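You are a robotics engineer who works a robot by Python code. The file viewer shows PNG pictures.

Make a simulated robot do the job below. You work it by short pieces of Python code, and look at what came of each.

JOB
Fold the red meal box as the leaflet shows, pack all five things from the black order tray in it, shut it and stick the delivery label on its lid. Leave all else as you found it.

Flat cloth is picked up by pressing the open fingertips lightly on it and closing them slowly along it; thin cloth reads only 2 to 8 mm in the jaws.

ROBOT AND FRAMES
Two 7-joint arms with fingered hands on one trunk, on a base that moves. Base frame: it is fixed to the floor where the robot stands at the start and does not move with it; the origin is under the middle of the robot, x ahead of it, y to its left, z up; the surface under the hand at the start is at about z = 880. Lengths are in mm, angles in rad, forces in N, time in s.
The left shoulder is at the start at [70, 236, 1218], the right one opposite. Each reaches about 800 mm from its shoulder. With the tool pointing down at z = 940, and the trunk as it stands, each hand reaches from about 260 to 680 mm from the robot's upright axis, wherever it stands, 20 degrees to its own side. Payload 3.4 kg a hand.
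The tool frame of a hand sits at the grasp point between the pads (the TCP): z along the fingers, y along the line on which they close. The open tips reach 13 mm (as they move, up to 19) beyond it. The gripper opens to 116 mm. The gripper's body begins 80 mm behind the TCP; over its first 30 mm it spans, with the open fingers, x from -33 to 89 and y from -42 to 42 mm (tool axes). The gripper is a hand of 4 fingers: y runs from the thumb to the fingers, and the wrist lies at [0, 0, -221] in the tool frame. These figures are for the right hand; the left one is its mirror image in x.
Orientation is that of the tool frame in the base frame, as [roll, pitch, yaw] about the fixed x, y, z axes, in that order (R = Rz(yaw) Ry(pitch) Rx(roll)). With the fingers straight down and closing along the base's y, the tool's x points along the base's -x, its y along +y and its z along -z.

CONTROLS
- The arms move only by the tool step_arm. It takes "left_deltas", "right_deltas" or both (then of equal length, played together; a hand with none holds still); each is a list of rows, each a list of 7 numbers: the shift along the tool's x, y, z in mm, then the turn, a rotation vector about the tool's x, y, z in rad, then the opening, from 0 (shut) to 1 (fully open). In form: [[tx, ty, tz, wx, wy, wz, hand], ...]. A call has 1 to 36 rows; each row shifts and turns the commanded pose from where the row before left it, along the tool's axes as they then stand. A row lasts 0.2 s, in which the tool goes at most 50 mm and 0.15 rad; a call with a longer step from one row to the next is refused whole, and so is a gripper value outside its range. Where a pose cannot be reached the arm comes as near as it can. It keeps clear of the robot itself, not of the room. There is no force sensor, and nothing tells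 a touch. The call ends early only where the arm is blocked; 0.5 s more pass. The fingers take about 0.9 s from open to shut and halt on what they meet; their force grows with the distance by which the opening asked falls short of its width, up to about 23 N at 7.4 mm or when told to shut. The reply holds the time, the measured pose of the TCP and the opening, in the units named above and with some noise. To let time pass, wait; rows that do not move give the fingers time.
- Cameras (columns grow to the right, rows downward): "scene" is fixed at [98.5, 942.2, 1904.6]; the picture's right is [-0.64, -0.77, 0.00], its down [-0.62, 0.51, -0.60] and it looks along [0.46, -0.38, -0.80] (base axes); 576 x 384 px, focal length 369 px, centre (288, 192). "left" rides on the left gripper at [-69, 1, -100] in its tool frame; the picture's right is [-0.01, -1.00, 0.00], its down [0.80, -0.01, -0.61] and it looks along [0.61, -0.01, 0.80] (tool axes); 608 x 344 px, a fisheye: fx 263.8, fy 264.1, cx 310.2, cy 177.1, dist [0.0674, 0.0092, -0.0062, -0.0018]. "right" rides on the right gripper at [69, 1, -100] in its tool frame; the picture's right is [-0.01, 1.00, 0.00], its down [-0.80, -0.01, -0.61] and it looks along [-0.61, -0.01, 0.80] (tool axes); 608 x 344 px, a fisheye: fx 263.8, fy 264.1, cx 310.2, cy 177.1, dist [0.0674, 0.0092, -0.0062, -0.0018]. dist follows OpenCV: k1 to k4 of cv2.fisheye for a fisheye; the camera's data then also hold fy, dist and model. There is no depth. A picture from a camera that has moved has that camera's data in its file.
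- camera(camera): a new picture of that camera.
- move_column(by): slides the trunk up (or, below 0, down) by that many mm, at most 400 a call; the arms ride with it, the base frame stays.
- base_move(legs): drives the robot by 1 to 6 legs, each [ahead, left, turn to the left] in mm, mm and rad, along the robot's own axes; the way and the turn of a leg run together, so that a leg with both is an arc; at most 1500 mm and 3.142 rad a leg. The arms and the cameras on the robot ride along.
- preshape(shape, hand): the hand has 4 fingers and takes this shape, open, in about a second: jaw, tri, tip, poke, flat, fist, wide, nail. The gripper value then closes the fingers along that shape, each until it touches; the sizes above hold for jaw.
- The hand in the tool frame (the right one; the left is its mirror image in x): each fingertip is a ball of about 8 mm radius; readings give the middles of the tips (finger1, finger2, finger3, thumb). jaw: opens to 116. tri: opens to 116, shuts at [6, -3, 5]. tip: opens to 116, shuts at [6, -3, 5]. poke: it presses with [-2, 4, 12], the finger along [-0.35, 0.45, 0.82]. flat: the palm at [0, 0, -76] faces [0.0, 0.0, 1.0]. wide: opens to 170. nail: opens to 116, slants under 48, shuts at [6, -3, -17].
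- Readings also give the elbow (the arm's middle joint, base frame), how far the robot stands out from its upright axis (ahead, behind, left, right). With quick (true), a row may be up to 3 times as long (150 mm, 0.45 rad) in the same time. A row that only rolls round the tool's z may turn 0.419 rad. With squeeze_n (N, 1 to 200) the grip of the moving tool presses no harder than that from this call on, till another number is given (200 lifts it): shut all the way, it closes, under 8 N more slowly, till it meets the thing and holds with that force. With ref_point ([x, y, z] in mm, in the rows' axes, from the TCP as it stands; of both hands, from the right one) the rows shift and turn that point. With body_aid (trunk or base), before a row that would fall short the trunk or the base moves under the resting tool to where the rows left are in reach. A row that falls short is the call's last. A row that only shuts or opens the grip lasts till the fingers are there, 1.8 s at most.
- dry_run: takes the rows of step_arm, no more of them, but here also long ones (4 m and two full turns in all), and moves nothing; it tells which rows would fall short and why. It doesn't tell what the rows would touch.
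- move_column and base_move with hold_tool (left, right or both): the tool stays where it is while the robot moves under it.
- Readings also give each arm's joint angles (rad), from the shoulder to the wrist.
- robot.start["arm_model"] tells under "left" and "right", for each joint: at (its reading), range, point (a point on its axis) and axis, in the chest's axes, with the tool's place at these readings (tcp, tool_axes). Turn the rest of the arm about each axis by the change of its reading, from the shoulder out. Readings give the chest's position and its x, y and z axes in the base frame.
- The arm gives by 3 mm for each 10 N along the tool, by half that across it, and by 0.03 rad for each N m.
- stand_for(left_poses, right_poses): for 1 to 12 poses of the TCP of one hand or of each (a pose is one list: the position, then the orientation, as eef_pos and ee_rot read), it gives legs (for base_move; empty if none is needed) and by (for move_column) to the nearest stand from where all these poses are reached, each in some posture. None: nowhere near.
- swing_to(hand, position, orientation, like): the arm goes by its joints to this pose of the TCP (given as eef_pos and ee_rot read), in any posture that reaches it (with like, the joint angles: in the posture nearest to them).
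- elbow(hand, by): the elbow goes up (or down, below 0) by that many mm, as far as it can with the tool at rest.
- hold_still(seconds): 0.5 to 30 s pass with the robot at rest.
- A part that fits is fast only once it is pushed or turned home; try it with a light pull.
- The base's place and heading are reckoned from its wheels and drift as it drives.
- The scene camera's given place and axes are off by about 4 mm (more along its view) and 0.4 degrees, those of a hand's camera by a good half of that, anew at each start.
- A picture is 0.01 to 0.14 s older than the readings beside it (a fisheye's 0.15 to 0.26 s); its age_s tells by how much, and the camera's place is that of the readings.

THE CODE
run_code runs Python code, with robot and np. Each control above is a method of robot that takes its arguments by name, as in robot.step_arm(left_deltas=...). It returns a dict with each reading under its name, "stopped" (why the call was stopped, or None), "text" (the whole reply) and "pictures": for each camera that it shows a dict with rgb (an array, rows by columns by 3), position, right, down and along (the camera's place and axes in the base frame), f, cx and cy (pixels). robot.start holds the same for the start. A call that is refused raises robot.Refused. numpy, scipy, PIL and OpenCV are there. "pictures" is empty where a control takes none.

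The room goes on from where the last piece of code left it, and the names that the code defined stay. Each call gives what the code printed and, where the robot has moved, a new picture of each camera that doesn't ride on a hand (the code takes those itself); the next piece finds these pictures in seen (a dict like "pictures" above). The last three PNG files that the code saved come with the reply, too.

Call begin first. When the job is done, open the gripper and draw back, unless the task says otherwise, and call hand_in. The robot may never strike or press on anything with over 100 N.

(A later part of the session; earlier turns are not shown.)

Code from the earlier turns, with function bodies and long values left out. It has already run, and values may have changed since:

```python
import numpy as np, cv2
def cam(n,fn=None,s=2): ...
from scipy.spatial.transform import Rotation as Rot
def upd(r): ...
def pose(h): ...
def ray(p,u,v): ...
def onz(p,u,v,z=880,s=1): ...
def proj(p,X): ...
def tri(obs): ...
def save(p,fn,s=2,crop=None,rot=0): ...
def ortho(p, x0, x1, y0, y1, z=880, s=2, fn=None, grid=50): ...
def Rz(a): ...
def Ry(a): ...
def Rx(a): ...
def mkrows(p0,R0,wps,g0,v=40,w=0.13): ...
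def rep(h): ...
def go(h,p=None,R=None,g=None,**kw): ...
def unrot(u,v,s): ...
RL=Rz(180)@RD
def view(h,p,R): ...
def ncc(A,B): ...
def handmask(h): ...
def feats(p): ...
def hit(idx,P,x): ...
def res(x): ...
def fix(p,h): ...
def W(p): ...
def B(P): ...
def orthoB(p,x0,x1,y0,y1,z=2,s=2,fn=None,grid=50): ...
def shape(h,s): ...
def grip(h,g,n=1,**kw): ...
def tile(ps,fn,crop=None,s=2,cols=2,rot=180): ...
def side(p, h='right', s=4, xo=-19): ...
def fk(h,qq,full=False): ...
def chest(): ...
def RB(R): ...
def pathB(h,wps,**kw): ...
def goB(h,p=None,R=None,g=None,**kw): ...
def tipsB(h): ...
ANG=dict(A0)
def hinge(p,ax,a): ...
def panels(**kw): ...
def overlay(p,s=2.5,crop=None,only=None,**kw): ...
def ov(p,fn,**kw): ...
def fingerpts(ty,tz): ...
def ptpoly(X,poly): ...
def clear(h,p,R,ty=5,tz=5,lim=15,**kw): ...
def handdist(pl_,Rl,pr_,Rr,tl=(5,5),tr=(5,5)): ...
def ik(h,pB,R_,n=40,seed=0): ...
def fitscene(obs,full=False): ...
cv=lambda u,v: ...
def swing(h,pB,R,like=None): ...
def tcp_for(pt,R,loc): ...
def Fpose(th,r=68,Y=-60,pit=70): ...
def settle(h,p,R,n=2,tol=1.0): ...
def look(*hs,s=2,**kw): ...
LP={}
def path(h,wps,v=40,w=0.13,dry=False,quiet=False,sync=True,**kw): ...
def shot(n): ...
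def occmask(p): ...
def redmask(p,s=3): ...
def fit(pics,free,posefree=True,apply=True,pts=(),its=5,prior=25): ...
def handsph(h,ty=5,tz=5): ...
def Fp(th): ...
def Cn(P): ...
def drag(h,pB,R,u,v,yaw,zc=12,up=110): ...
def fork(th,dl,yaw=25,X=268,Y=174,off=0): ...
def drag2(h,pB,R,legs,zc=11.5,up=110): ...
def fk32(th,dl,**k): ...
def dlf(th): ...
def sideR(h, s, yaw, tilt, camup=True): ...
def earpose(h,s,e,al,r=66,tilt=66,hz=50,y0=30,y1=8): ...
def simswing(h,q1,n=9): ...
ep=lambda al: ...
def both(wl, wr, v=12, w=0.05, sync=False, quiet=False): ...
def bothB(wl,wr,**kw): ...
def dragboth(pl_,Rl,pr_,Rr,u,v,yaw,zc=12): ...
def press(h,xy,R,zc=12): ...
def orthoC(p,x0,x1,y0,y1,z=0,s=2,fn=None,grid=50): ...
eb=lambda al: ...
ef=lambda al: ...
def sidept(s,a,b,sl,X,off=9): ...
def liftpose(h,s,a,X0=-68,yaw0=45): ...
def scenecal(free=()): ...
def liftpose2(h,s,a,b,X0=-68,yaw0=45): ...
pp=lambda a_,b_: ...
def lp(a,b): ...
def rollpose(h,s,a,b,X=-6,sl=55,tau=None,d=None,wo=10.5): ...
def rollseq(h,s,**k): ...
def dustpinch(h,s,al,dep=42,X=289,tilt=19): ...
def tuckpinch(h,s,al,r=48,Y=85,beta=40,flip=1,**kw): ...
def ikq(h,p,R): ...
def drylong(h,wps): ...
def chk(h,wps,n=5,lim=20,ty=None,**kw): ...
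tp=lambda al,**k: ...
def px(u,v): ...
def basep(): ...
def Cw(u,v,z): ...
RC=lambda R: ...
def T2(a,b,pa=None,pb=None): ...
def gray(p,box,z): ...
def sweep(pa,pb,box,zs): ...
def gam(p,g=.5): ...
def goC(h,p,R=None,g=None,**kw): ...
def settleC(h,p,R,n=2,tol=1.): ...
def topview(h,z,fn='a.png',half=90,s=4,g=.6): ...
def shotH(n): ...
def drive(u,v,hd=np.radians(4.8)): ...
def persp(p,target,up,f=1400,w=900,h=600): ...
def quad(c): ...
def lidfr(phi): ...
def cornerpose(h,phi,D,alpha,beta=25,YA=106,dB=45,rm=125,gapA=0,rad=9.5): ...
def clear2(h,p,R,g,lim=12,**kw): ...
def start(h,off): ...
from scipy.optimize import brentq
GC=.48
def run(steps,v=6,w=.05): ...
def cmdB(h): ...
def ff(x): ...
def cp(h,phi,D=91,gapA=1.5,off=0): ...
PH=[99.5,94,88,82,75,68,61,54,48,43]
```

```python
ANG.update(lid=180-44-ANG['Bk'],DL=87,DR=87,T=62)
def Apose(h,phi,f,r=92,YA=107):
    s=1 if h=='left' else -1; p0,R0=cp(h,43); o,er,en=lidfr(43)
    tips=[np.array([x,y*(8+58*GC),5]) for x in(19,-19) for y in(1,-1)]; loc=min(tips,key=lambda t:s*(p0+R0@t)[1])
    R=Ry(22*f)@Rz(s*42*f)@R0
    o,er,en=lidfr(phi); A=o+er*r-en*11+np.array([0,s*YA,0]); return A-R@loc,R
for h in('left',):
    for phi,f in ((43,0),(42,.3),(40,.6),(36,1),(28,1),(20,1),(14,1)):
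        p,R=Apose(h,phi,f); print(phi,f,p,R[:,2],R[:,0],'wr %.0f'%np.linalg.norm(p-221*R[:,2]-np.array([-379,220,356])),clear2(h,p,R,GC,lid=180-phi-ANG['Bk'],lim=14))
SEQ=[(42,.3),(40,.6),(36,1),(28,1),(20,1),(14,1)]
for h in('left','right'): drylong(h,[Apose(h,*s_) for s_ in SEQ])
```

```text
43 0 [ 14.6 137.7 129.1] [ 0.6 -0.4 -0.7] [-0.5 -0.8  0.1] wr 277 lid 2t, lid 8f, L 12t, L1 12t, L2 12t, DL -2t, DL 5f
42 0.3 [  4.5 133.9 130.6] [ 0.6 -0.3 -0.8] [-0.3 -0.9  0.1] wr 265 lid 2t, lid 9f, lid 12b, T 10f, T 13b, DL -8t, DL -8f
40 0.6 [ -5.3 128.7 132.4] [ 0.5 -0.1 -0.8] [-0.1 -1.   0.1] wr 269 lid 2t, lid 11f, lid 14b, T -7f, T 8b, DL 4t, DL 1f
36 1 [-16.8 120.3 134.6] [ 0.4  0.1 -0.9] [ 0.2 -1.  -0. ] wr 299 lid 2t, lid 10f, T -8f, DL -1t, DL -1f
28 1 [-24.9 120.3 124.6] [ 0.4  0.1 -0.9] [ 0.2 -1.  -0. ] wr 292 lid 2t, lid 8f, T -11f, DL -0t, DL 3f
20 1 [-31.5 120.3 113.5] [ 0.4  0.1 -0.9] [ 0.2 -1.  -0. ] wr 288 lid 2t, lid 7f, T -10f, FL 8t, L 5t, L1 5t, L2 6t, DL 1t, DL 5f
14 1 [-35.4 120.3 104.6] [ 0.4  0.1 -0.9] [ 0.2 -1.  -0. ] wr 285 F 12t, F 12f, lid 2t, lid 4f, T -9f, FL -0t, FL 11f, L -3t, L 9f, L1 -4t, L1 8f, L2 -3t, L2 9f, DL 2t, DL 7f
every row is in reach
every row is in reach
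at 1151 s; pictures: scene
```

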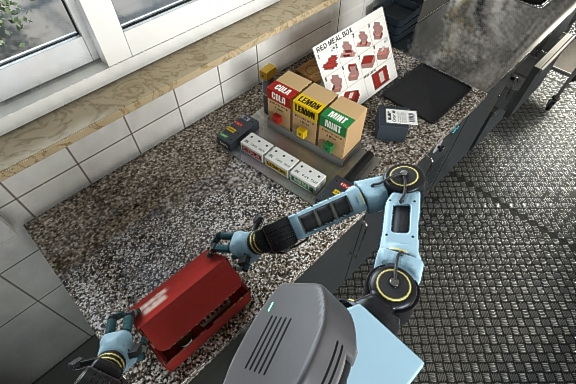

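```python
def Apose(h,phi,f,r=92,YA=107,roll=40,pitch=5):
    s=1 if h=='left' else -1; p0,R0=cp(h,43); o,er,en=lidfr(43)
    tips=[np.array([x,y*(8+58*GC),5]) for x in(19,-19) for y in(1,-1)]; loc=min(tips,key=lambda t:s*(p0+R0@t)[1])
    ax=np.cross(en,[0,s,0]); R=Ry(pitch*f)@Rot.from_rotvec(ax*np.radians(roll*f)).as_matrix()@R0
    o,er,en=lidfr(phi); A=o+er*r-en*11+np.array([0,s*YA,0]); return A-R@loc,R
for h in('left',):
    for phi,f in ((43,0),(42,.3),(40,.6),(36,1),(28,1),(20,1),(14,1)):
        p,R=Apose(h,phi,f); print(phi,f,p,R[:,2],R[:,0],'wr %.0f'%np.linalg.norm(p-221*R[:,2]-np.array([-379,220,356])),clear2(h,p,R,GC,lid=180-phi-ANG['Bk'],lim=14))
for h in('left','right'): drylong(h,[Apose(h,*s_) for s_ in SEQ])
```

```text
43 0 [ 14.6 137.7 129.1] [ 0.6 -0.4 -0.7] [-0.5 -0.8  0.1] wr 277 lid 2t, lid 8f, L 12t, L1 12t, L2 12t, DL -2t, DL 5f
42 0.3 [ 17.7 142.5 133.4] [ 0.5 -0.4 -0.8] [-0.7 -0.7 -0.1] wr 292 lid 2t, lid 10f, DL 11t, DL 13f
40 0.6 [ 20.4 145.8 136.9] [ 0.4 -0.3 -0.8] [-0.8 -0.6 -0.1] wr 309 lid 2t, lid 11f, DL 11t
36 1 [ 23.8 147.5 140. ] [ 0.3 -0.2 -0.9] [-0.9 -0.4 -0.2] wr 331 lid 2t, lid 13f, DL 11t
28 1 [ 15.7 147.5 129.9] [ 0.3 -0.2 -0.9] [-0.9 -0.4 -0.2] wr 323 lid 2t, DL 11t
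20 1 [  9.  147.5 118.8] [ 0.3 -0.2 -0.9] [-0.9 -0.4 -0.2] wr 318 lid 2t, DL 11t
14 1 [  5.1 147.5 109.9] [ 0.3 -0.2 -0.9] [-0.9 -0.4 -0.2] wr 315 lid 2t, DL 11t
every row is in reach
every row is in reach
at 1151 s; pictures: scene
```

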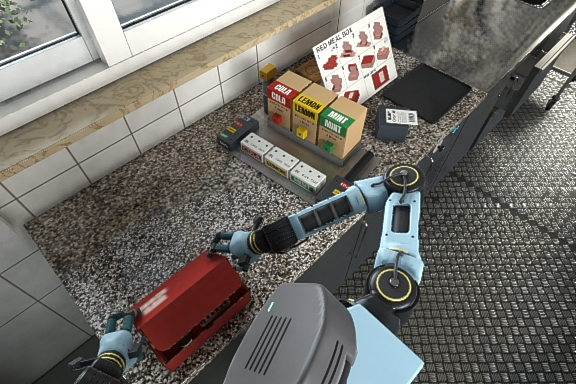

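```python
def runA(seq,v=4,w=.06): bothB([Apose('left',*s_) for s_ in seq],[Apose('right',*s_) for s_ in seq],v=v,w=w)
runA([(42,.3),(40,.6),(36,1),(29,1),(22,1)])
upd(robot.hold_still(seconds=.5)); ANG.update(lid=180-23-ANG['Bk'])
look('scene','left','right')
```

```text
left atB [ 10.7 147.  121.4] errB [ 0.1 -0.6 -0.3] w 55.2
right atB [  11.1 -145.9  123.5] errB [0.6 1.7 1.8] w 55.4
at 1156 s; pictures: scene, s.png, left.png, right.png
```

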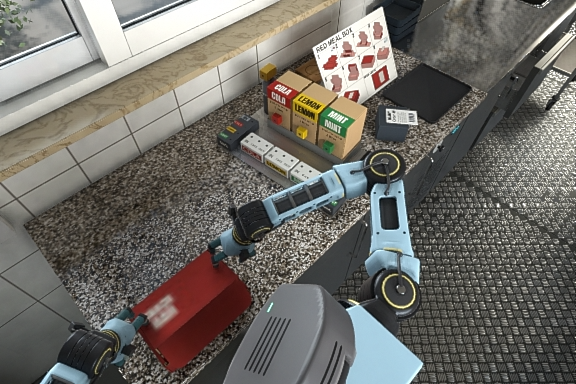

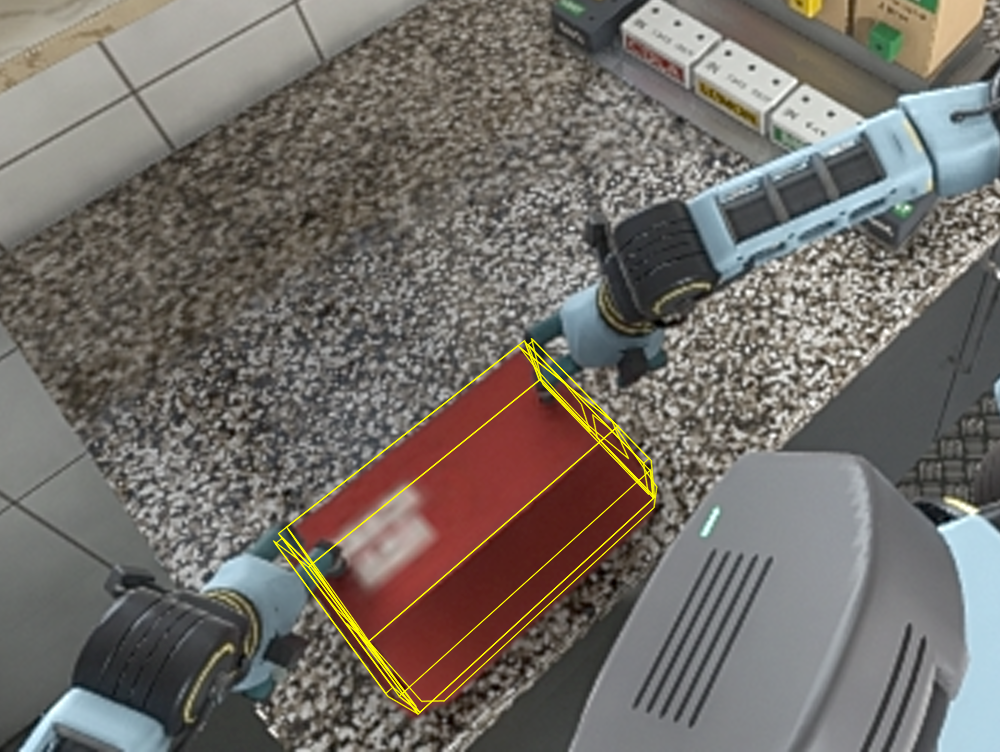

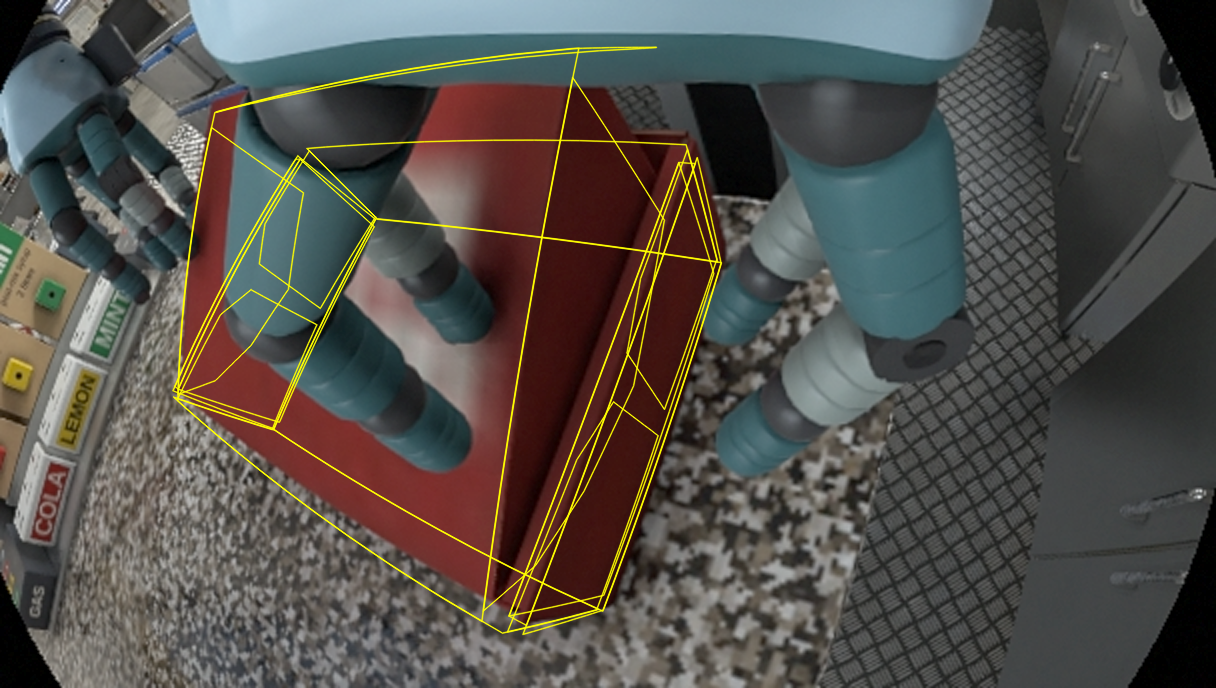

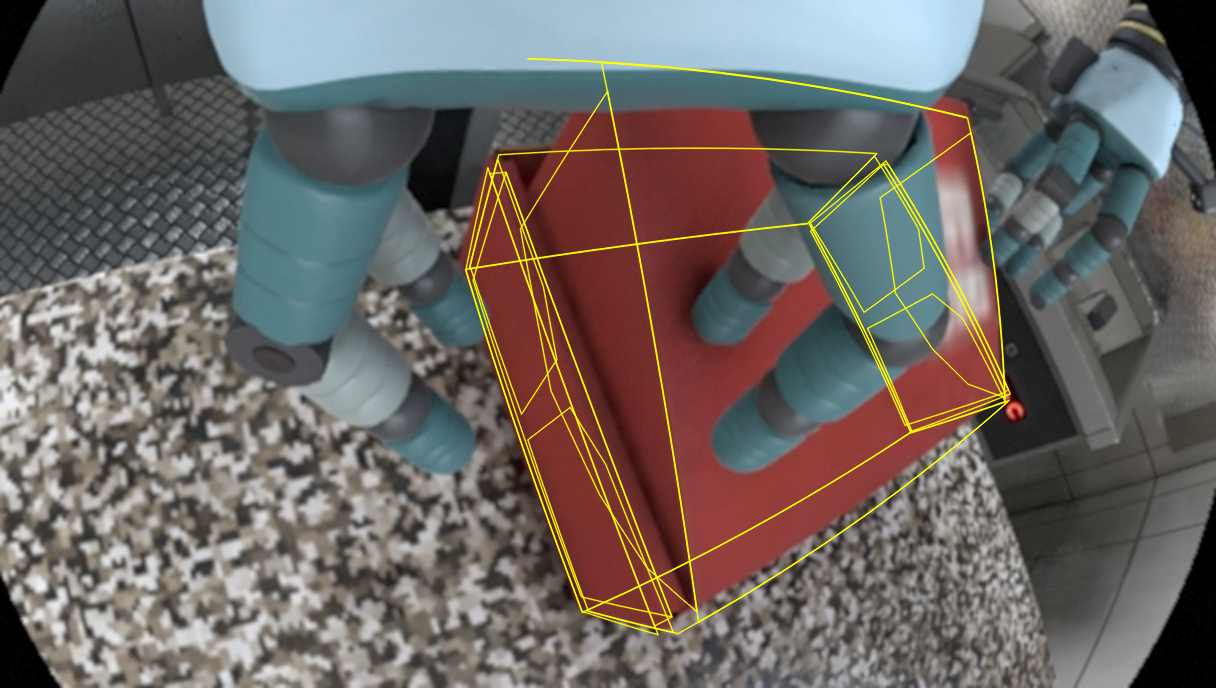

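```python
runA([(30,1),(39,1),(48,1)])
upd(robot.hold_still(seconds=.7)); ANG.update(lid=180-35-ANG['Bk'])
for h in('left','right','scene'): LP[h]=shot(h)
fit([LP['left'],LP['right'],LP['scene']],['lid','T'],its=7,prior=10); print(180-ANG['Bk']-ANG['lid'])
ov(LP['left'],'left.png',s=2); ov(LP['right'],'right.png',s=2); ov(LP['scene'],'s.png',s=3,crop=(100,400,1100,1152))
```

```text
left atB [ 36.4 147.  151.9] errB [-1.9 -0.6 -0.8] w 55.3
right atB [  36.2 -145.9  154.1] errB [-2.2  1.6  1.4] w 55.4
fit d [-2.   1.   0.8] {'lid': '58.5±0.2', 'T': '62.0±10.0'} n [79, 73, 55] med 0.95
33.00251389040014
at 1159 s; pictures: scene, left.png, right.png, s.png
```

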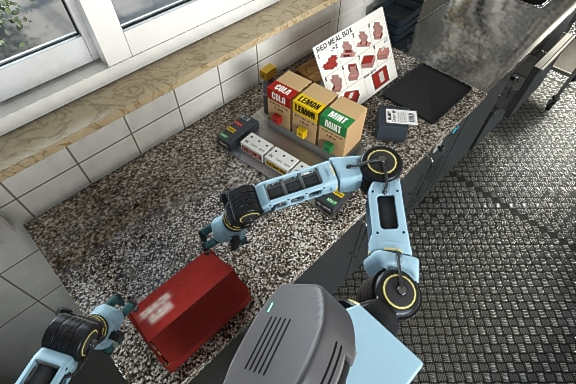

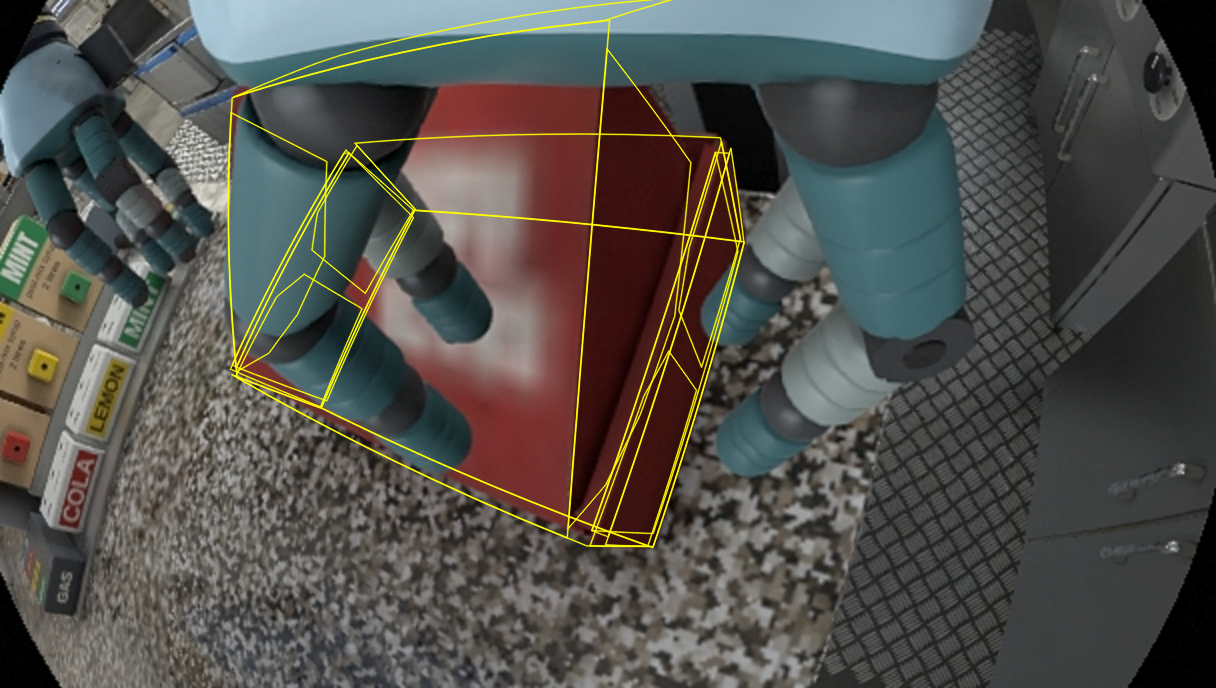

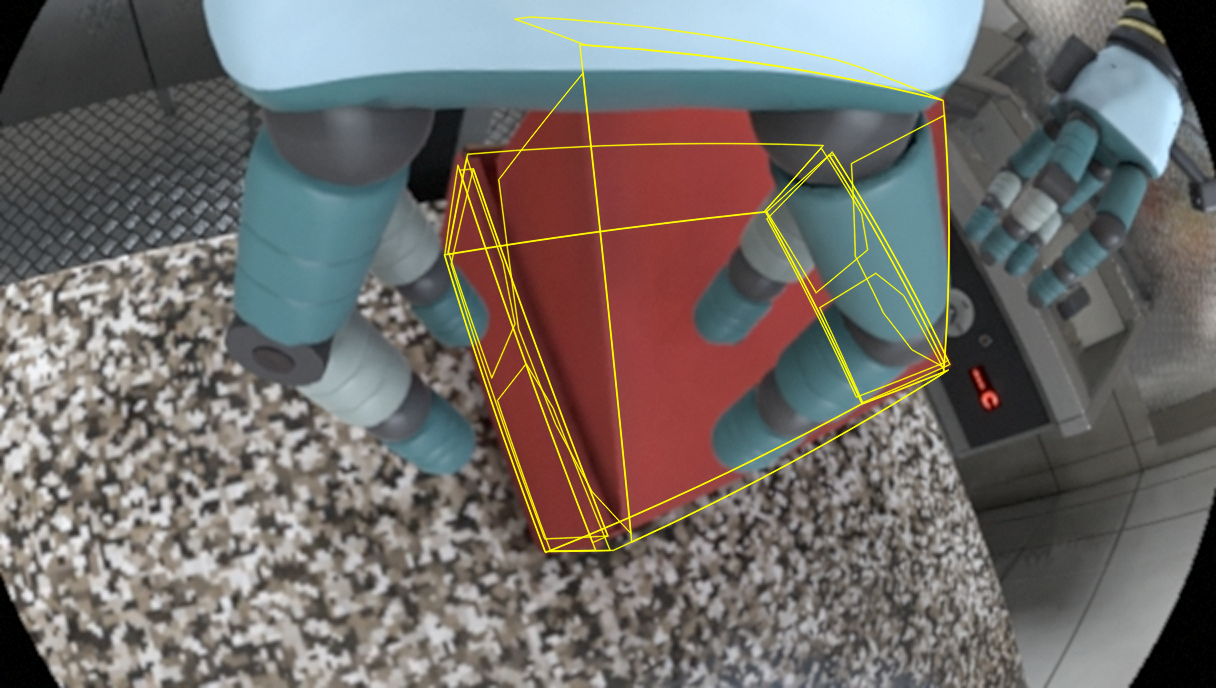

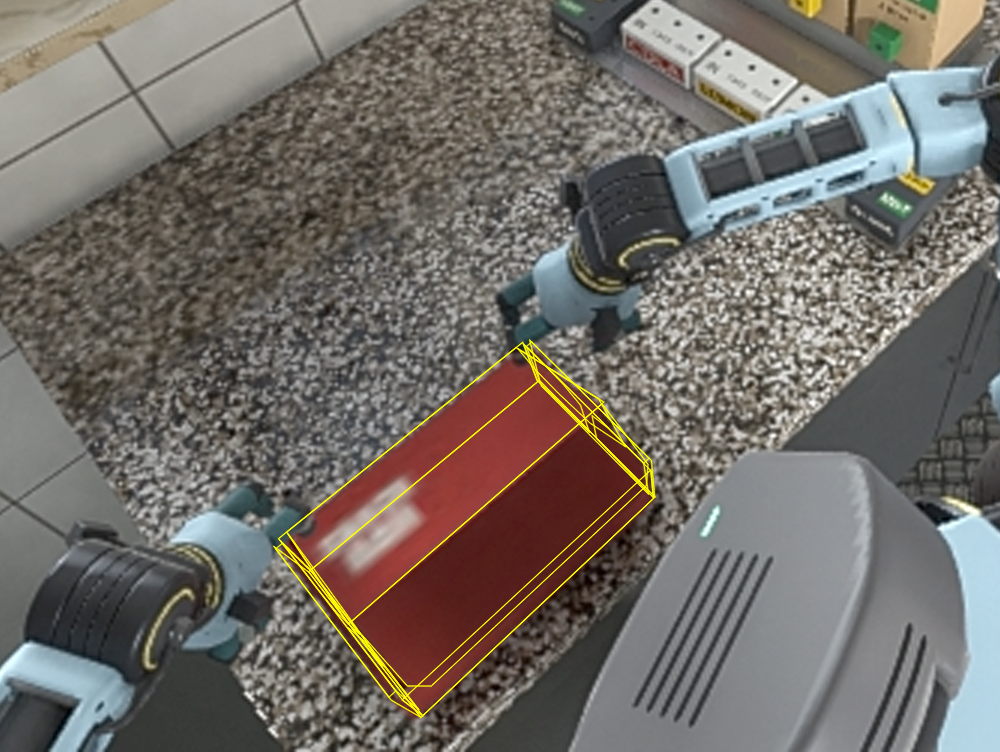

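```python
bothB([(cmdB('left')[0]+[-40,70,90],None)],[(cmdB('right')[0]+[20,-70,40],None)],v=20)
upd(robot.hold_still(seconds=.5))
for h in('left','right','scene'): LP[h]=shot(h)
fit([LP['left'],LP['right'],LP['scene']],['F','Bk','lid','T'],its=7,prior=3); print(180-ANG['Bk']-ANG['lid'])
ov(LP['left'],'left.png',s=2); ov(LP['right'],'right.png',s=2)
t=np.radians(32); z=np.array([0,np.sin(t),-np.cos(t)]); x=np.array([1.,0,0]); Rs=np.stack([x,np.cross(z,x),z],1)
print(clear2('right',[117,0,48],Rs,.6,lim=25)); ik('right',[117,0,48],Rs)
drylong('right',[([140,-130,150],Rs),([135,0,48],Rs),([117,0,48],Rs)]); chk('right',[([140,-130,150],Rs),([135,0,48],Rs)],ty=43)
Rp=Ry(-20)@RL
def tuckpush(phi,T,s,gap=0,Y=0):
    panels(lid=180-phi-ANG['Bk'],T=T); M=panels.T['T']; c=(M@np.array([337+s,Y,.8-10.2-gap,1]))[:3]; return c-Rp@np.array([19,0,5.]),Rp
for phi,T,s_ in ((33,62,50),(33,85,46),(33,104,43),(25,104,42),(19,100,41)):
    p,R=tuckpush(phi,T,s_); print(phi,T,p,clear2('left',p,R,.4,lid=180-phi-ANG['Bk'],T=T,lim=20),[(round(a[0],2),np.round(a[1],1).tolist()) for a in ikq('left',p,R)[:3]])
```

```text
left atB [  1.6 217.6 240.6] errB [-0.9  1.7 -2.1] w 55.3
right atB [  56.8 -217.4  195.5] errB [-1.4  1.7  2.8] w 55.4
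fit d [ 1.2 -0.3  0.5] {'F': '84.5±0.4', 'Bk': '90.6±0.3', 'lid': '55.5±0.5', 'T': '58.6±0.6'} n [125, 88, 89] med 0.83
33.91659017948925
floor 15t, Bk 3t, Bk 0f, Bk 20b, lid 5t, lid 1f, lid 19b
  margin 0.64 [1.28, 0.24, -1.45, 0.99, -1.38, 1.11, -0.99] elbowB [-127.6 -294.6  277.1]
  margin 0.62 [1.19, 0.22, -1.26, 0.99, 1.59, -1.2, 2.17] elbowB [-133.3 -290.   257.5]
  margin 0.56 [1.05, 0.16, -0.98, 0.99, 1.33, -1.33, 2.15] elbowB [-143.6 -275.4  229.3]
every row is in reach
 seg 0 ['', '', '', '', '']
 seg 1 ['', '', '', 'Bk 19f, lid 20f', 'Bk 18f, lid 19f, counter 13t']
33 62 [-125.1    0.   156.8] T 1t, T 16f [(np.float64(0.19), [2.0, 0.3, -1.8, 2.3, 1.5, -1.4, 0.4]), (np.float64(0.19), [2.0, 0.3, -1.8, 2.3, -1.6, 1.3, -2.7])]
33 85 [-112.8    0.   142.1] T 1t, T 14f [(np.float64(0.22), [1.9, 0.4, -1.8, 2.3, 1.4, -1.4, 0.4]), (np.float64(0.22), [2.0, 0.3, -1.9, 2.3, -1.7, 1.3, -2.7])]
33 104 [-100.1    0.   134.7] T 1t, T 11f [(np.float64(0.25), [1.9, 0.4, -1.8, 2.3, 1.4, -1.4, 0.4]), (np.float64(0.25), [2.0, 0.3, -1.9, 2.3, -1.7, 1.3, -2.7])]
25 104 [-106.     0.   112.1] T 1t, T 9f [(np.float64(0.24), [1.8, 0.4, -1.9, 2.3, 1.3, -1.4, 0.4]), (np.float64(0.24), [2.0, 0.3, -2.0, 2.3, -1.8, 1.3, -2.7])]
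19 100 [-111.1    0.    95.9] F 9t, lid 19f, T 1t, T 8f [(np.float64(0.24), [1.8, 0.3, -1.9, 2.3, 1.2, -1.4, 0.4]), (np.float64(0.24), [2.0, 0.3, -2.0, 2.3, -1.8, 1.2, -2.6]), (np.float64(0.0), [-0.2, -0.4, -0.8, 2.3, 2.4, 2.0, 1.9])]
at 1162 s; pictures: scene, left.png, right.png
```

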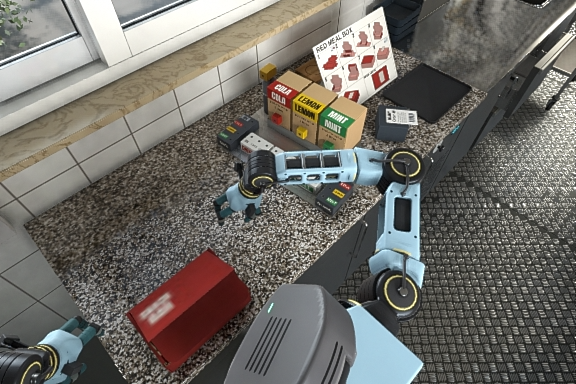

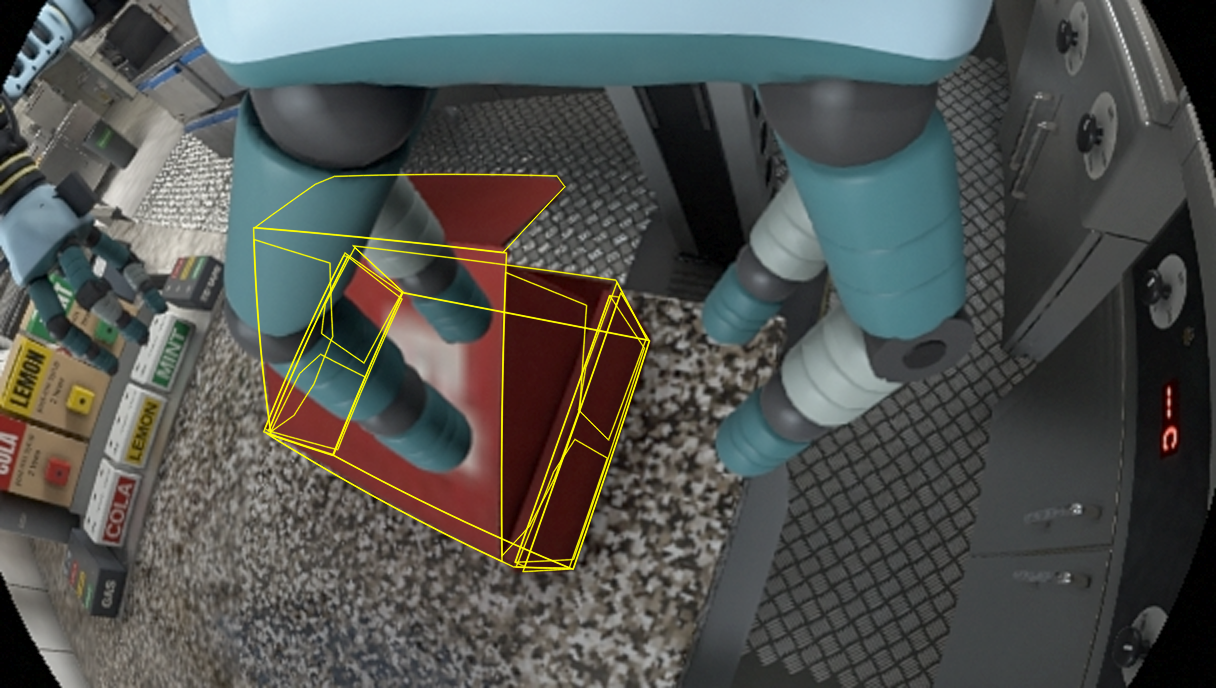

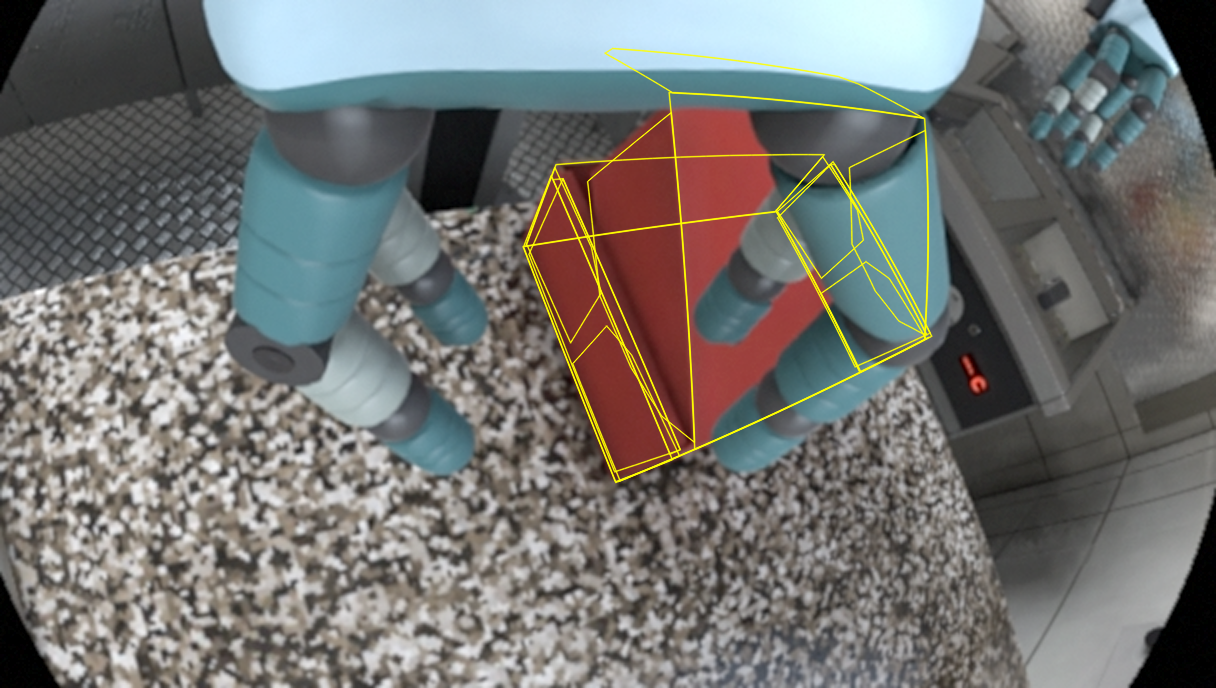

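```python
k=ikq('left',[-70,235,255],RL); q1=[a[1] for a in k if a[1][4]>1 and a[1][0]>1][0]
simswing('left',q1,n=7); swing('left',[-70,235,255],RL,q1)
pathB('right',[([140,-130,150],Rs,.6),([138,0,56],Rs)],v=25); settle('right',[138,0,52],Rs)
goB('right',[117.5,0,52],Rs,v=5,sync=False); upd(robot.hold_still(seconds=.5))
p,R=tuckpush(34,59,50,gap=30)
drylong('left',[([-120,120,230],Rp),(p,R)]+[tuckpush(*a) for a in ((34,59,50),(33,85,46),(33,104,43),(25,104,42),(19,100,41))])
look('scene','left','right')
```

```text
tcp [ -1.7 215.8 242.3] C [117.1   9.1 242.3] wristC [ 43.4  63.2 443.9] elbC [-170.9  270.3  379.9] 
   tcp [-17.9  84.4 333.8] C [ 102.6 -122.5  333.8] wristC [ 44.7  57.4 449.2] elbC [-165.7  268.1  383.8] 
   tcp [ 15.   55.8 459.7] C [ 135.9 -150.7  459.7] wristC [ 45.9  51.5 454.6] elbC [-160.6  265.7  387.8] 
   tcp [ 92.9 111.9 505.1] C [213.  -93.6 505.1] wristC [ 46.8  45.6 460. ] elbC [-155.7  263.2  392.1] 
   tcp [137.7 181.7 429.7] C [256.9 -23.1 429.7] wristC [ 47.6  39.7 465.5] elbC [-151.   260.5  396.7] 
   tcp [ 77.7 217.7 308. ] C [196.5  12.  308. ] wristC [ 48.1  33.6 470.9] elbC [-146.6  257.7  401.4] 
   tcp [-70. 235. 255.] C [ 48.5  27.4 255. ] wristC [ 48.5  27.5 476.4] elbC [-142.4  254.8  406.4] 
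None
left [ 431.9 1185.8 1135.3] x [1.0, 0.1, 0.0] y [0.1, -0.99, 0.01] z [0.0, -0.01, -1.0] w 55.2 q [1.97, 1.22, -1.58, 2.15, 1.89, -1.79, -0.57]
right atB [136.    0.9  57.2] errB [-2.   0.9  1.2] rot 0.4 w 69.6
right atB [117.9  -1.3  50.6] errB [ 0.4 -1.3 -1.4] rot 0.4 w 69.6
left hand would fall short: row 1 (row 1: joint 4 at its end (1 is at the shoulder); short by 17.0 mm and 0.052 rad; another posture of the arm reaches the last pose; with body_aid the robot looks for a place from which the rows are in reach)
at 1173 s; pictures: scene, s.png, left.png, right.png
```

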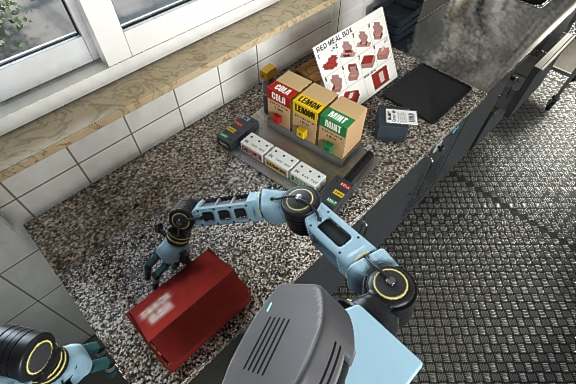

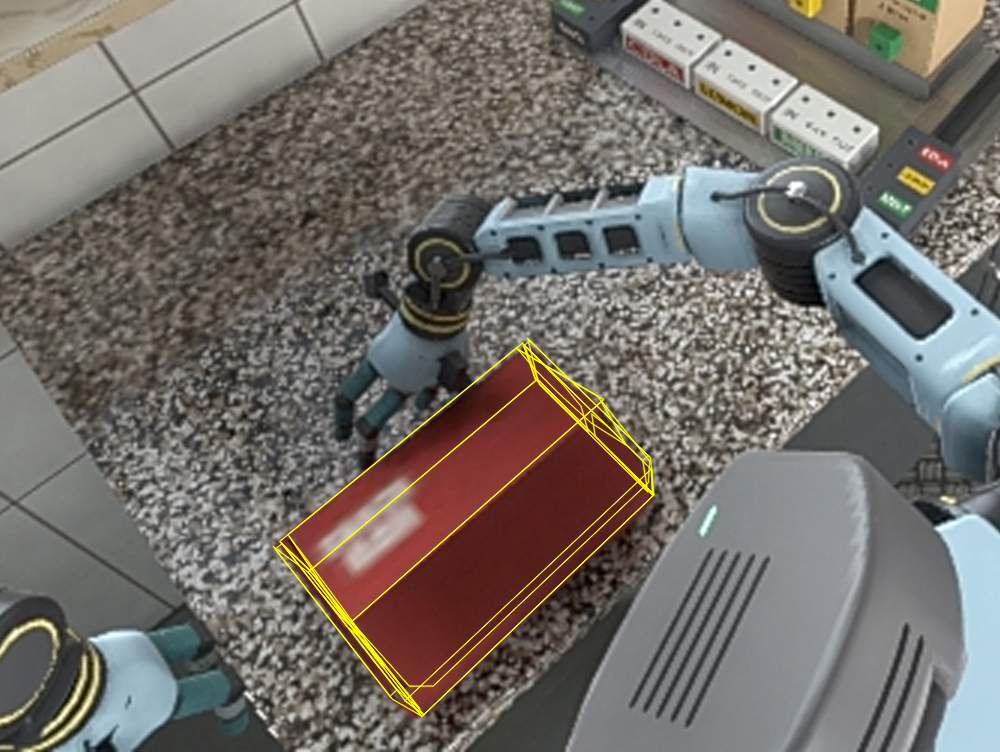

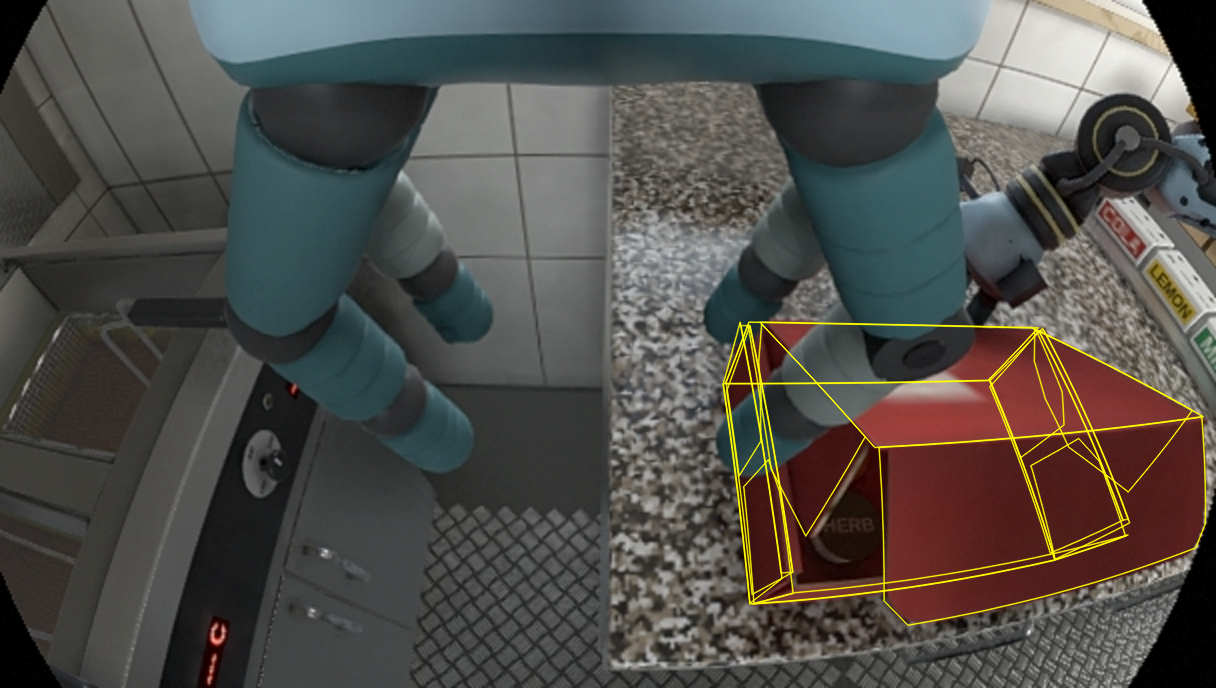

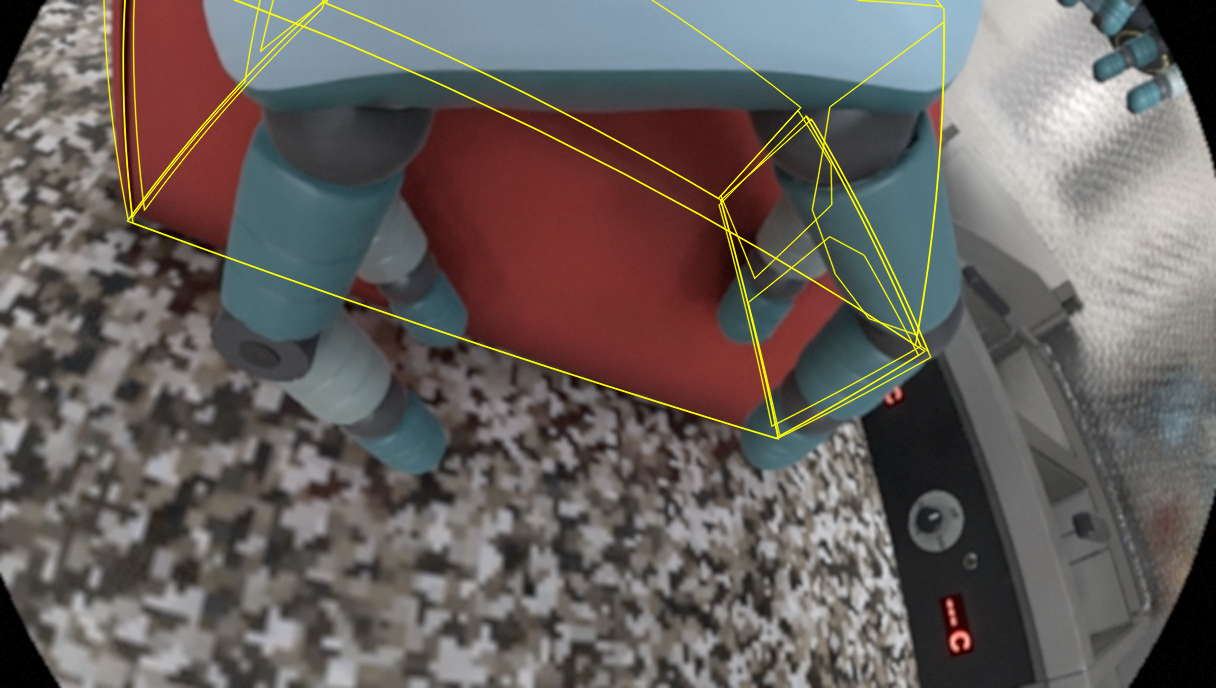

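```python
p,R=tuckpush(34,59,50,gap=25); print(p)
wps=[([-85,10,250],RL,.4),(p,R)]
chk('left',wps,lim=15)
assert drylong('left',[w[:2] for w in wps]+[tuckpush(*a) for a in ((34,59,50),(33,85,46),(33,104,43),(25,104,42),(19,100,41))])
pathB('left',wps,v=20,w=.08); settle('left',p,R)
look('scene','left'); rep('left')
```

```text
[-135.     0.   185.3]
 seg 0 ['', '', '', '', '']
 seg 1 ['', '', '', '', '']
every row is in reach
left atB [-135.7    0.8  186.2] errB [-0.7  0.8  0.9] rot 0.2 w 46.4
left [ 390.9  942.6 1066.1] x [0.94, 0.09, 0.34] y [0.09, -1.0, -0.0] z [0.34, 0.03, -0.94] w 46.4 q [2.01, 0.36, -1.69, 2.34, 1.57, -1.45, 0.43]
at 1180 s; pictures: scene, s.png, left.png
```

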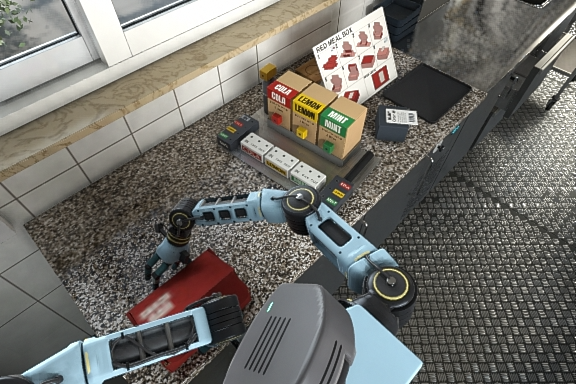

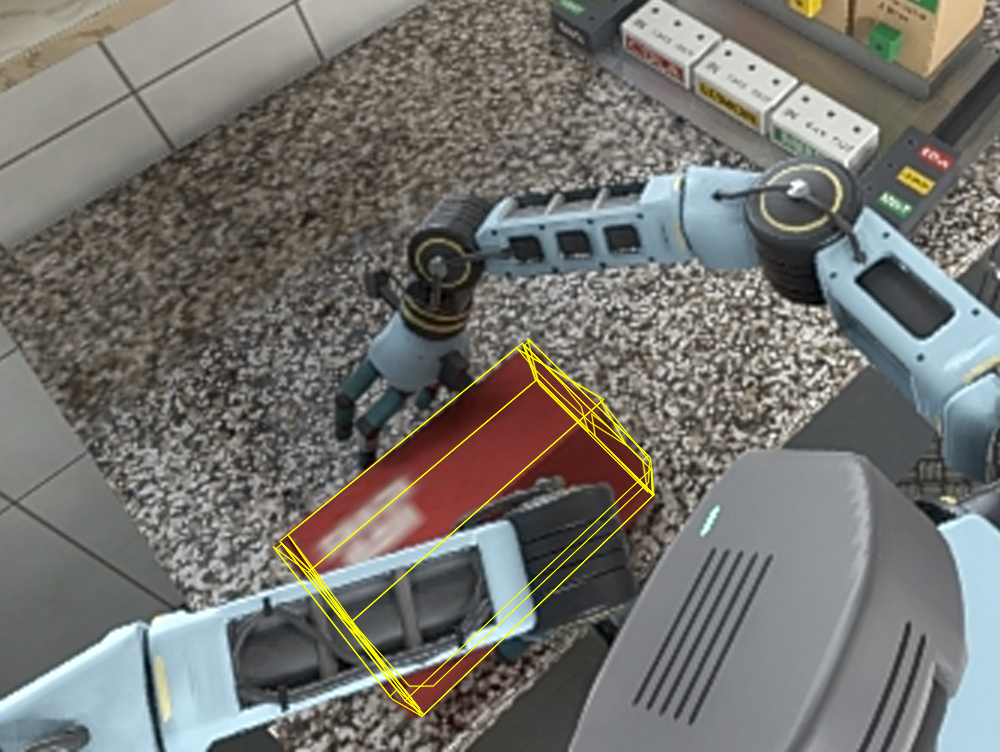

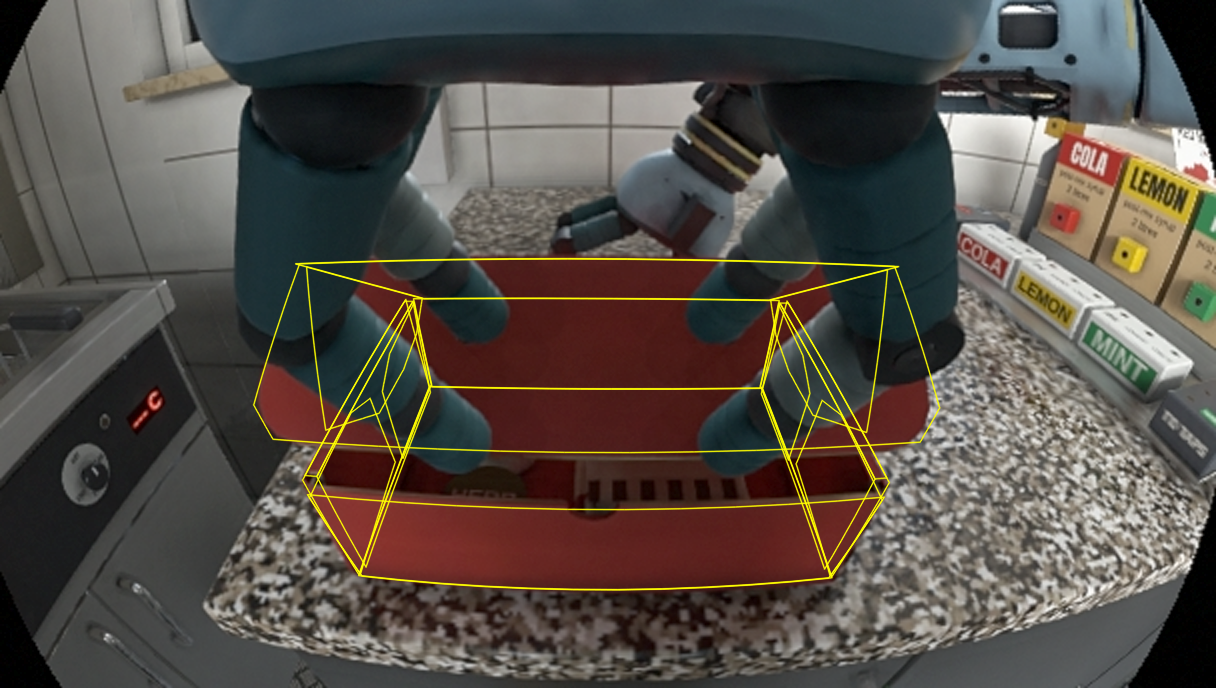

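```python
ANG['F']=88
seq=[tuckpush(34,62,50)]+[tuckpush(34,T,np.interp(T,[62,104],[50,43])) for T in (68,75,82,89,96,104)]
pathB('left',seq,v=4,sync=False); upd(robot.hold_still(seconds=.5))
ANG.update(lid=180-34-ANG['Bk'],T=104)
look('scene','left','right'); save(gam(LP['left']),'a.png',rot=180); print(B(pose('right')[0]))
ov(LP['left'],'left.png',s=2); ov(LP['right'],'right.png',s=2)
```

```text
left atB [-101.4   -1.9  140.8] errB [-2.3 -1.9  3.2] rot 0.3 w 46.4
[116.8  -2.2  50.6]
at 1184 s; pictures: scene, a.png, left.png, right.png
```

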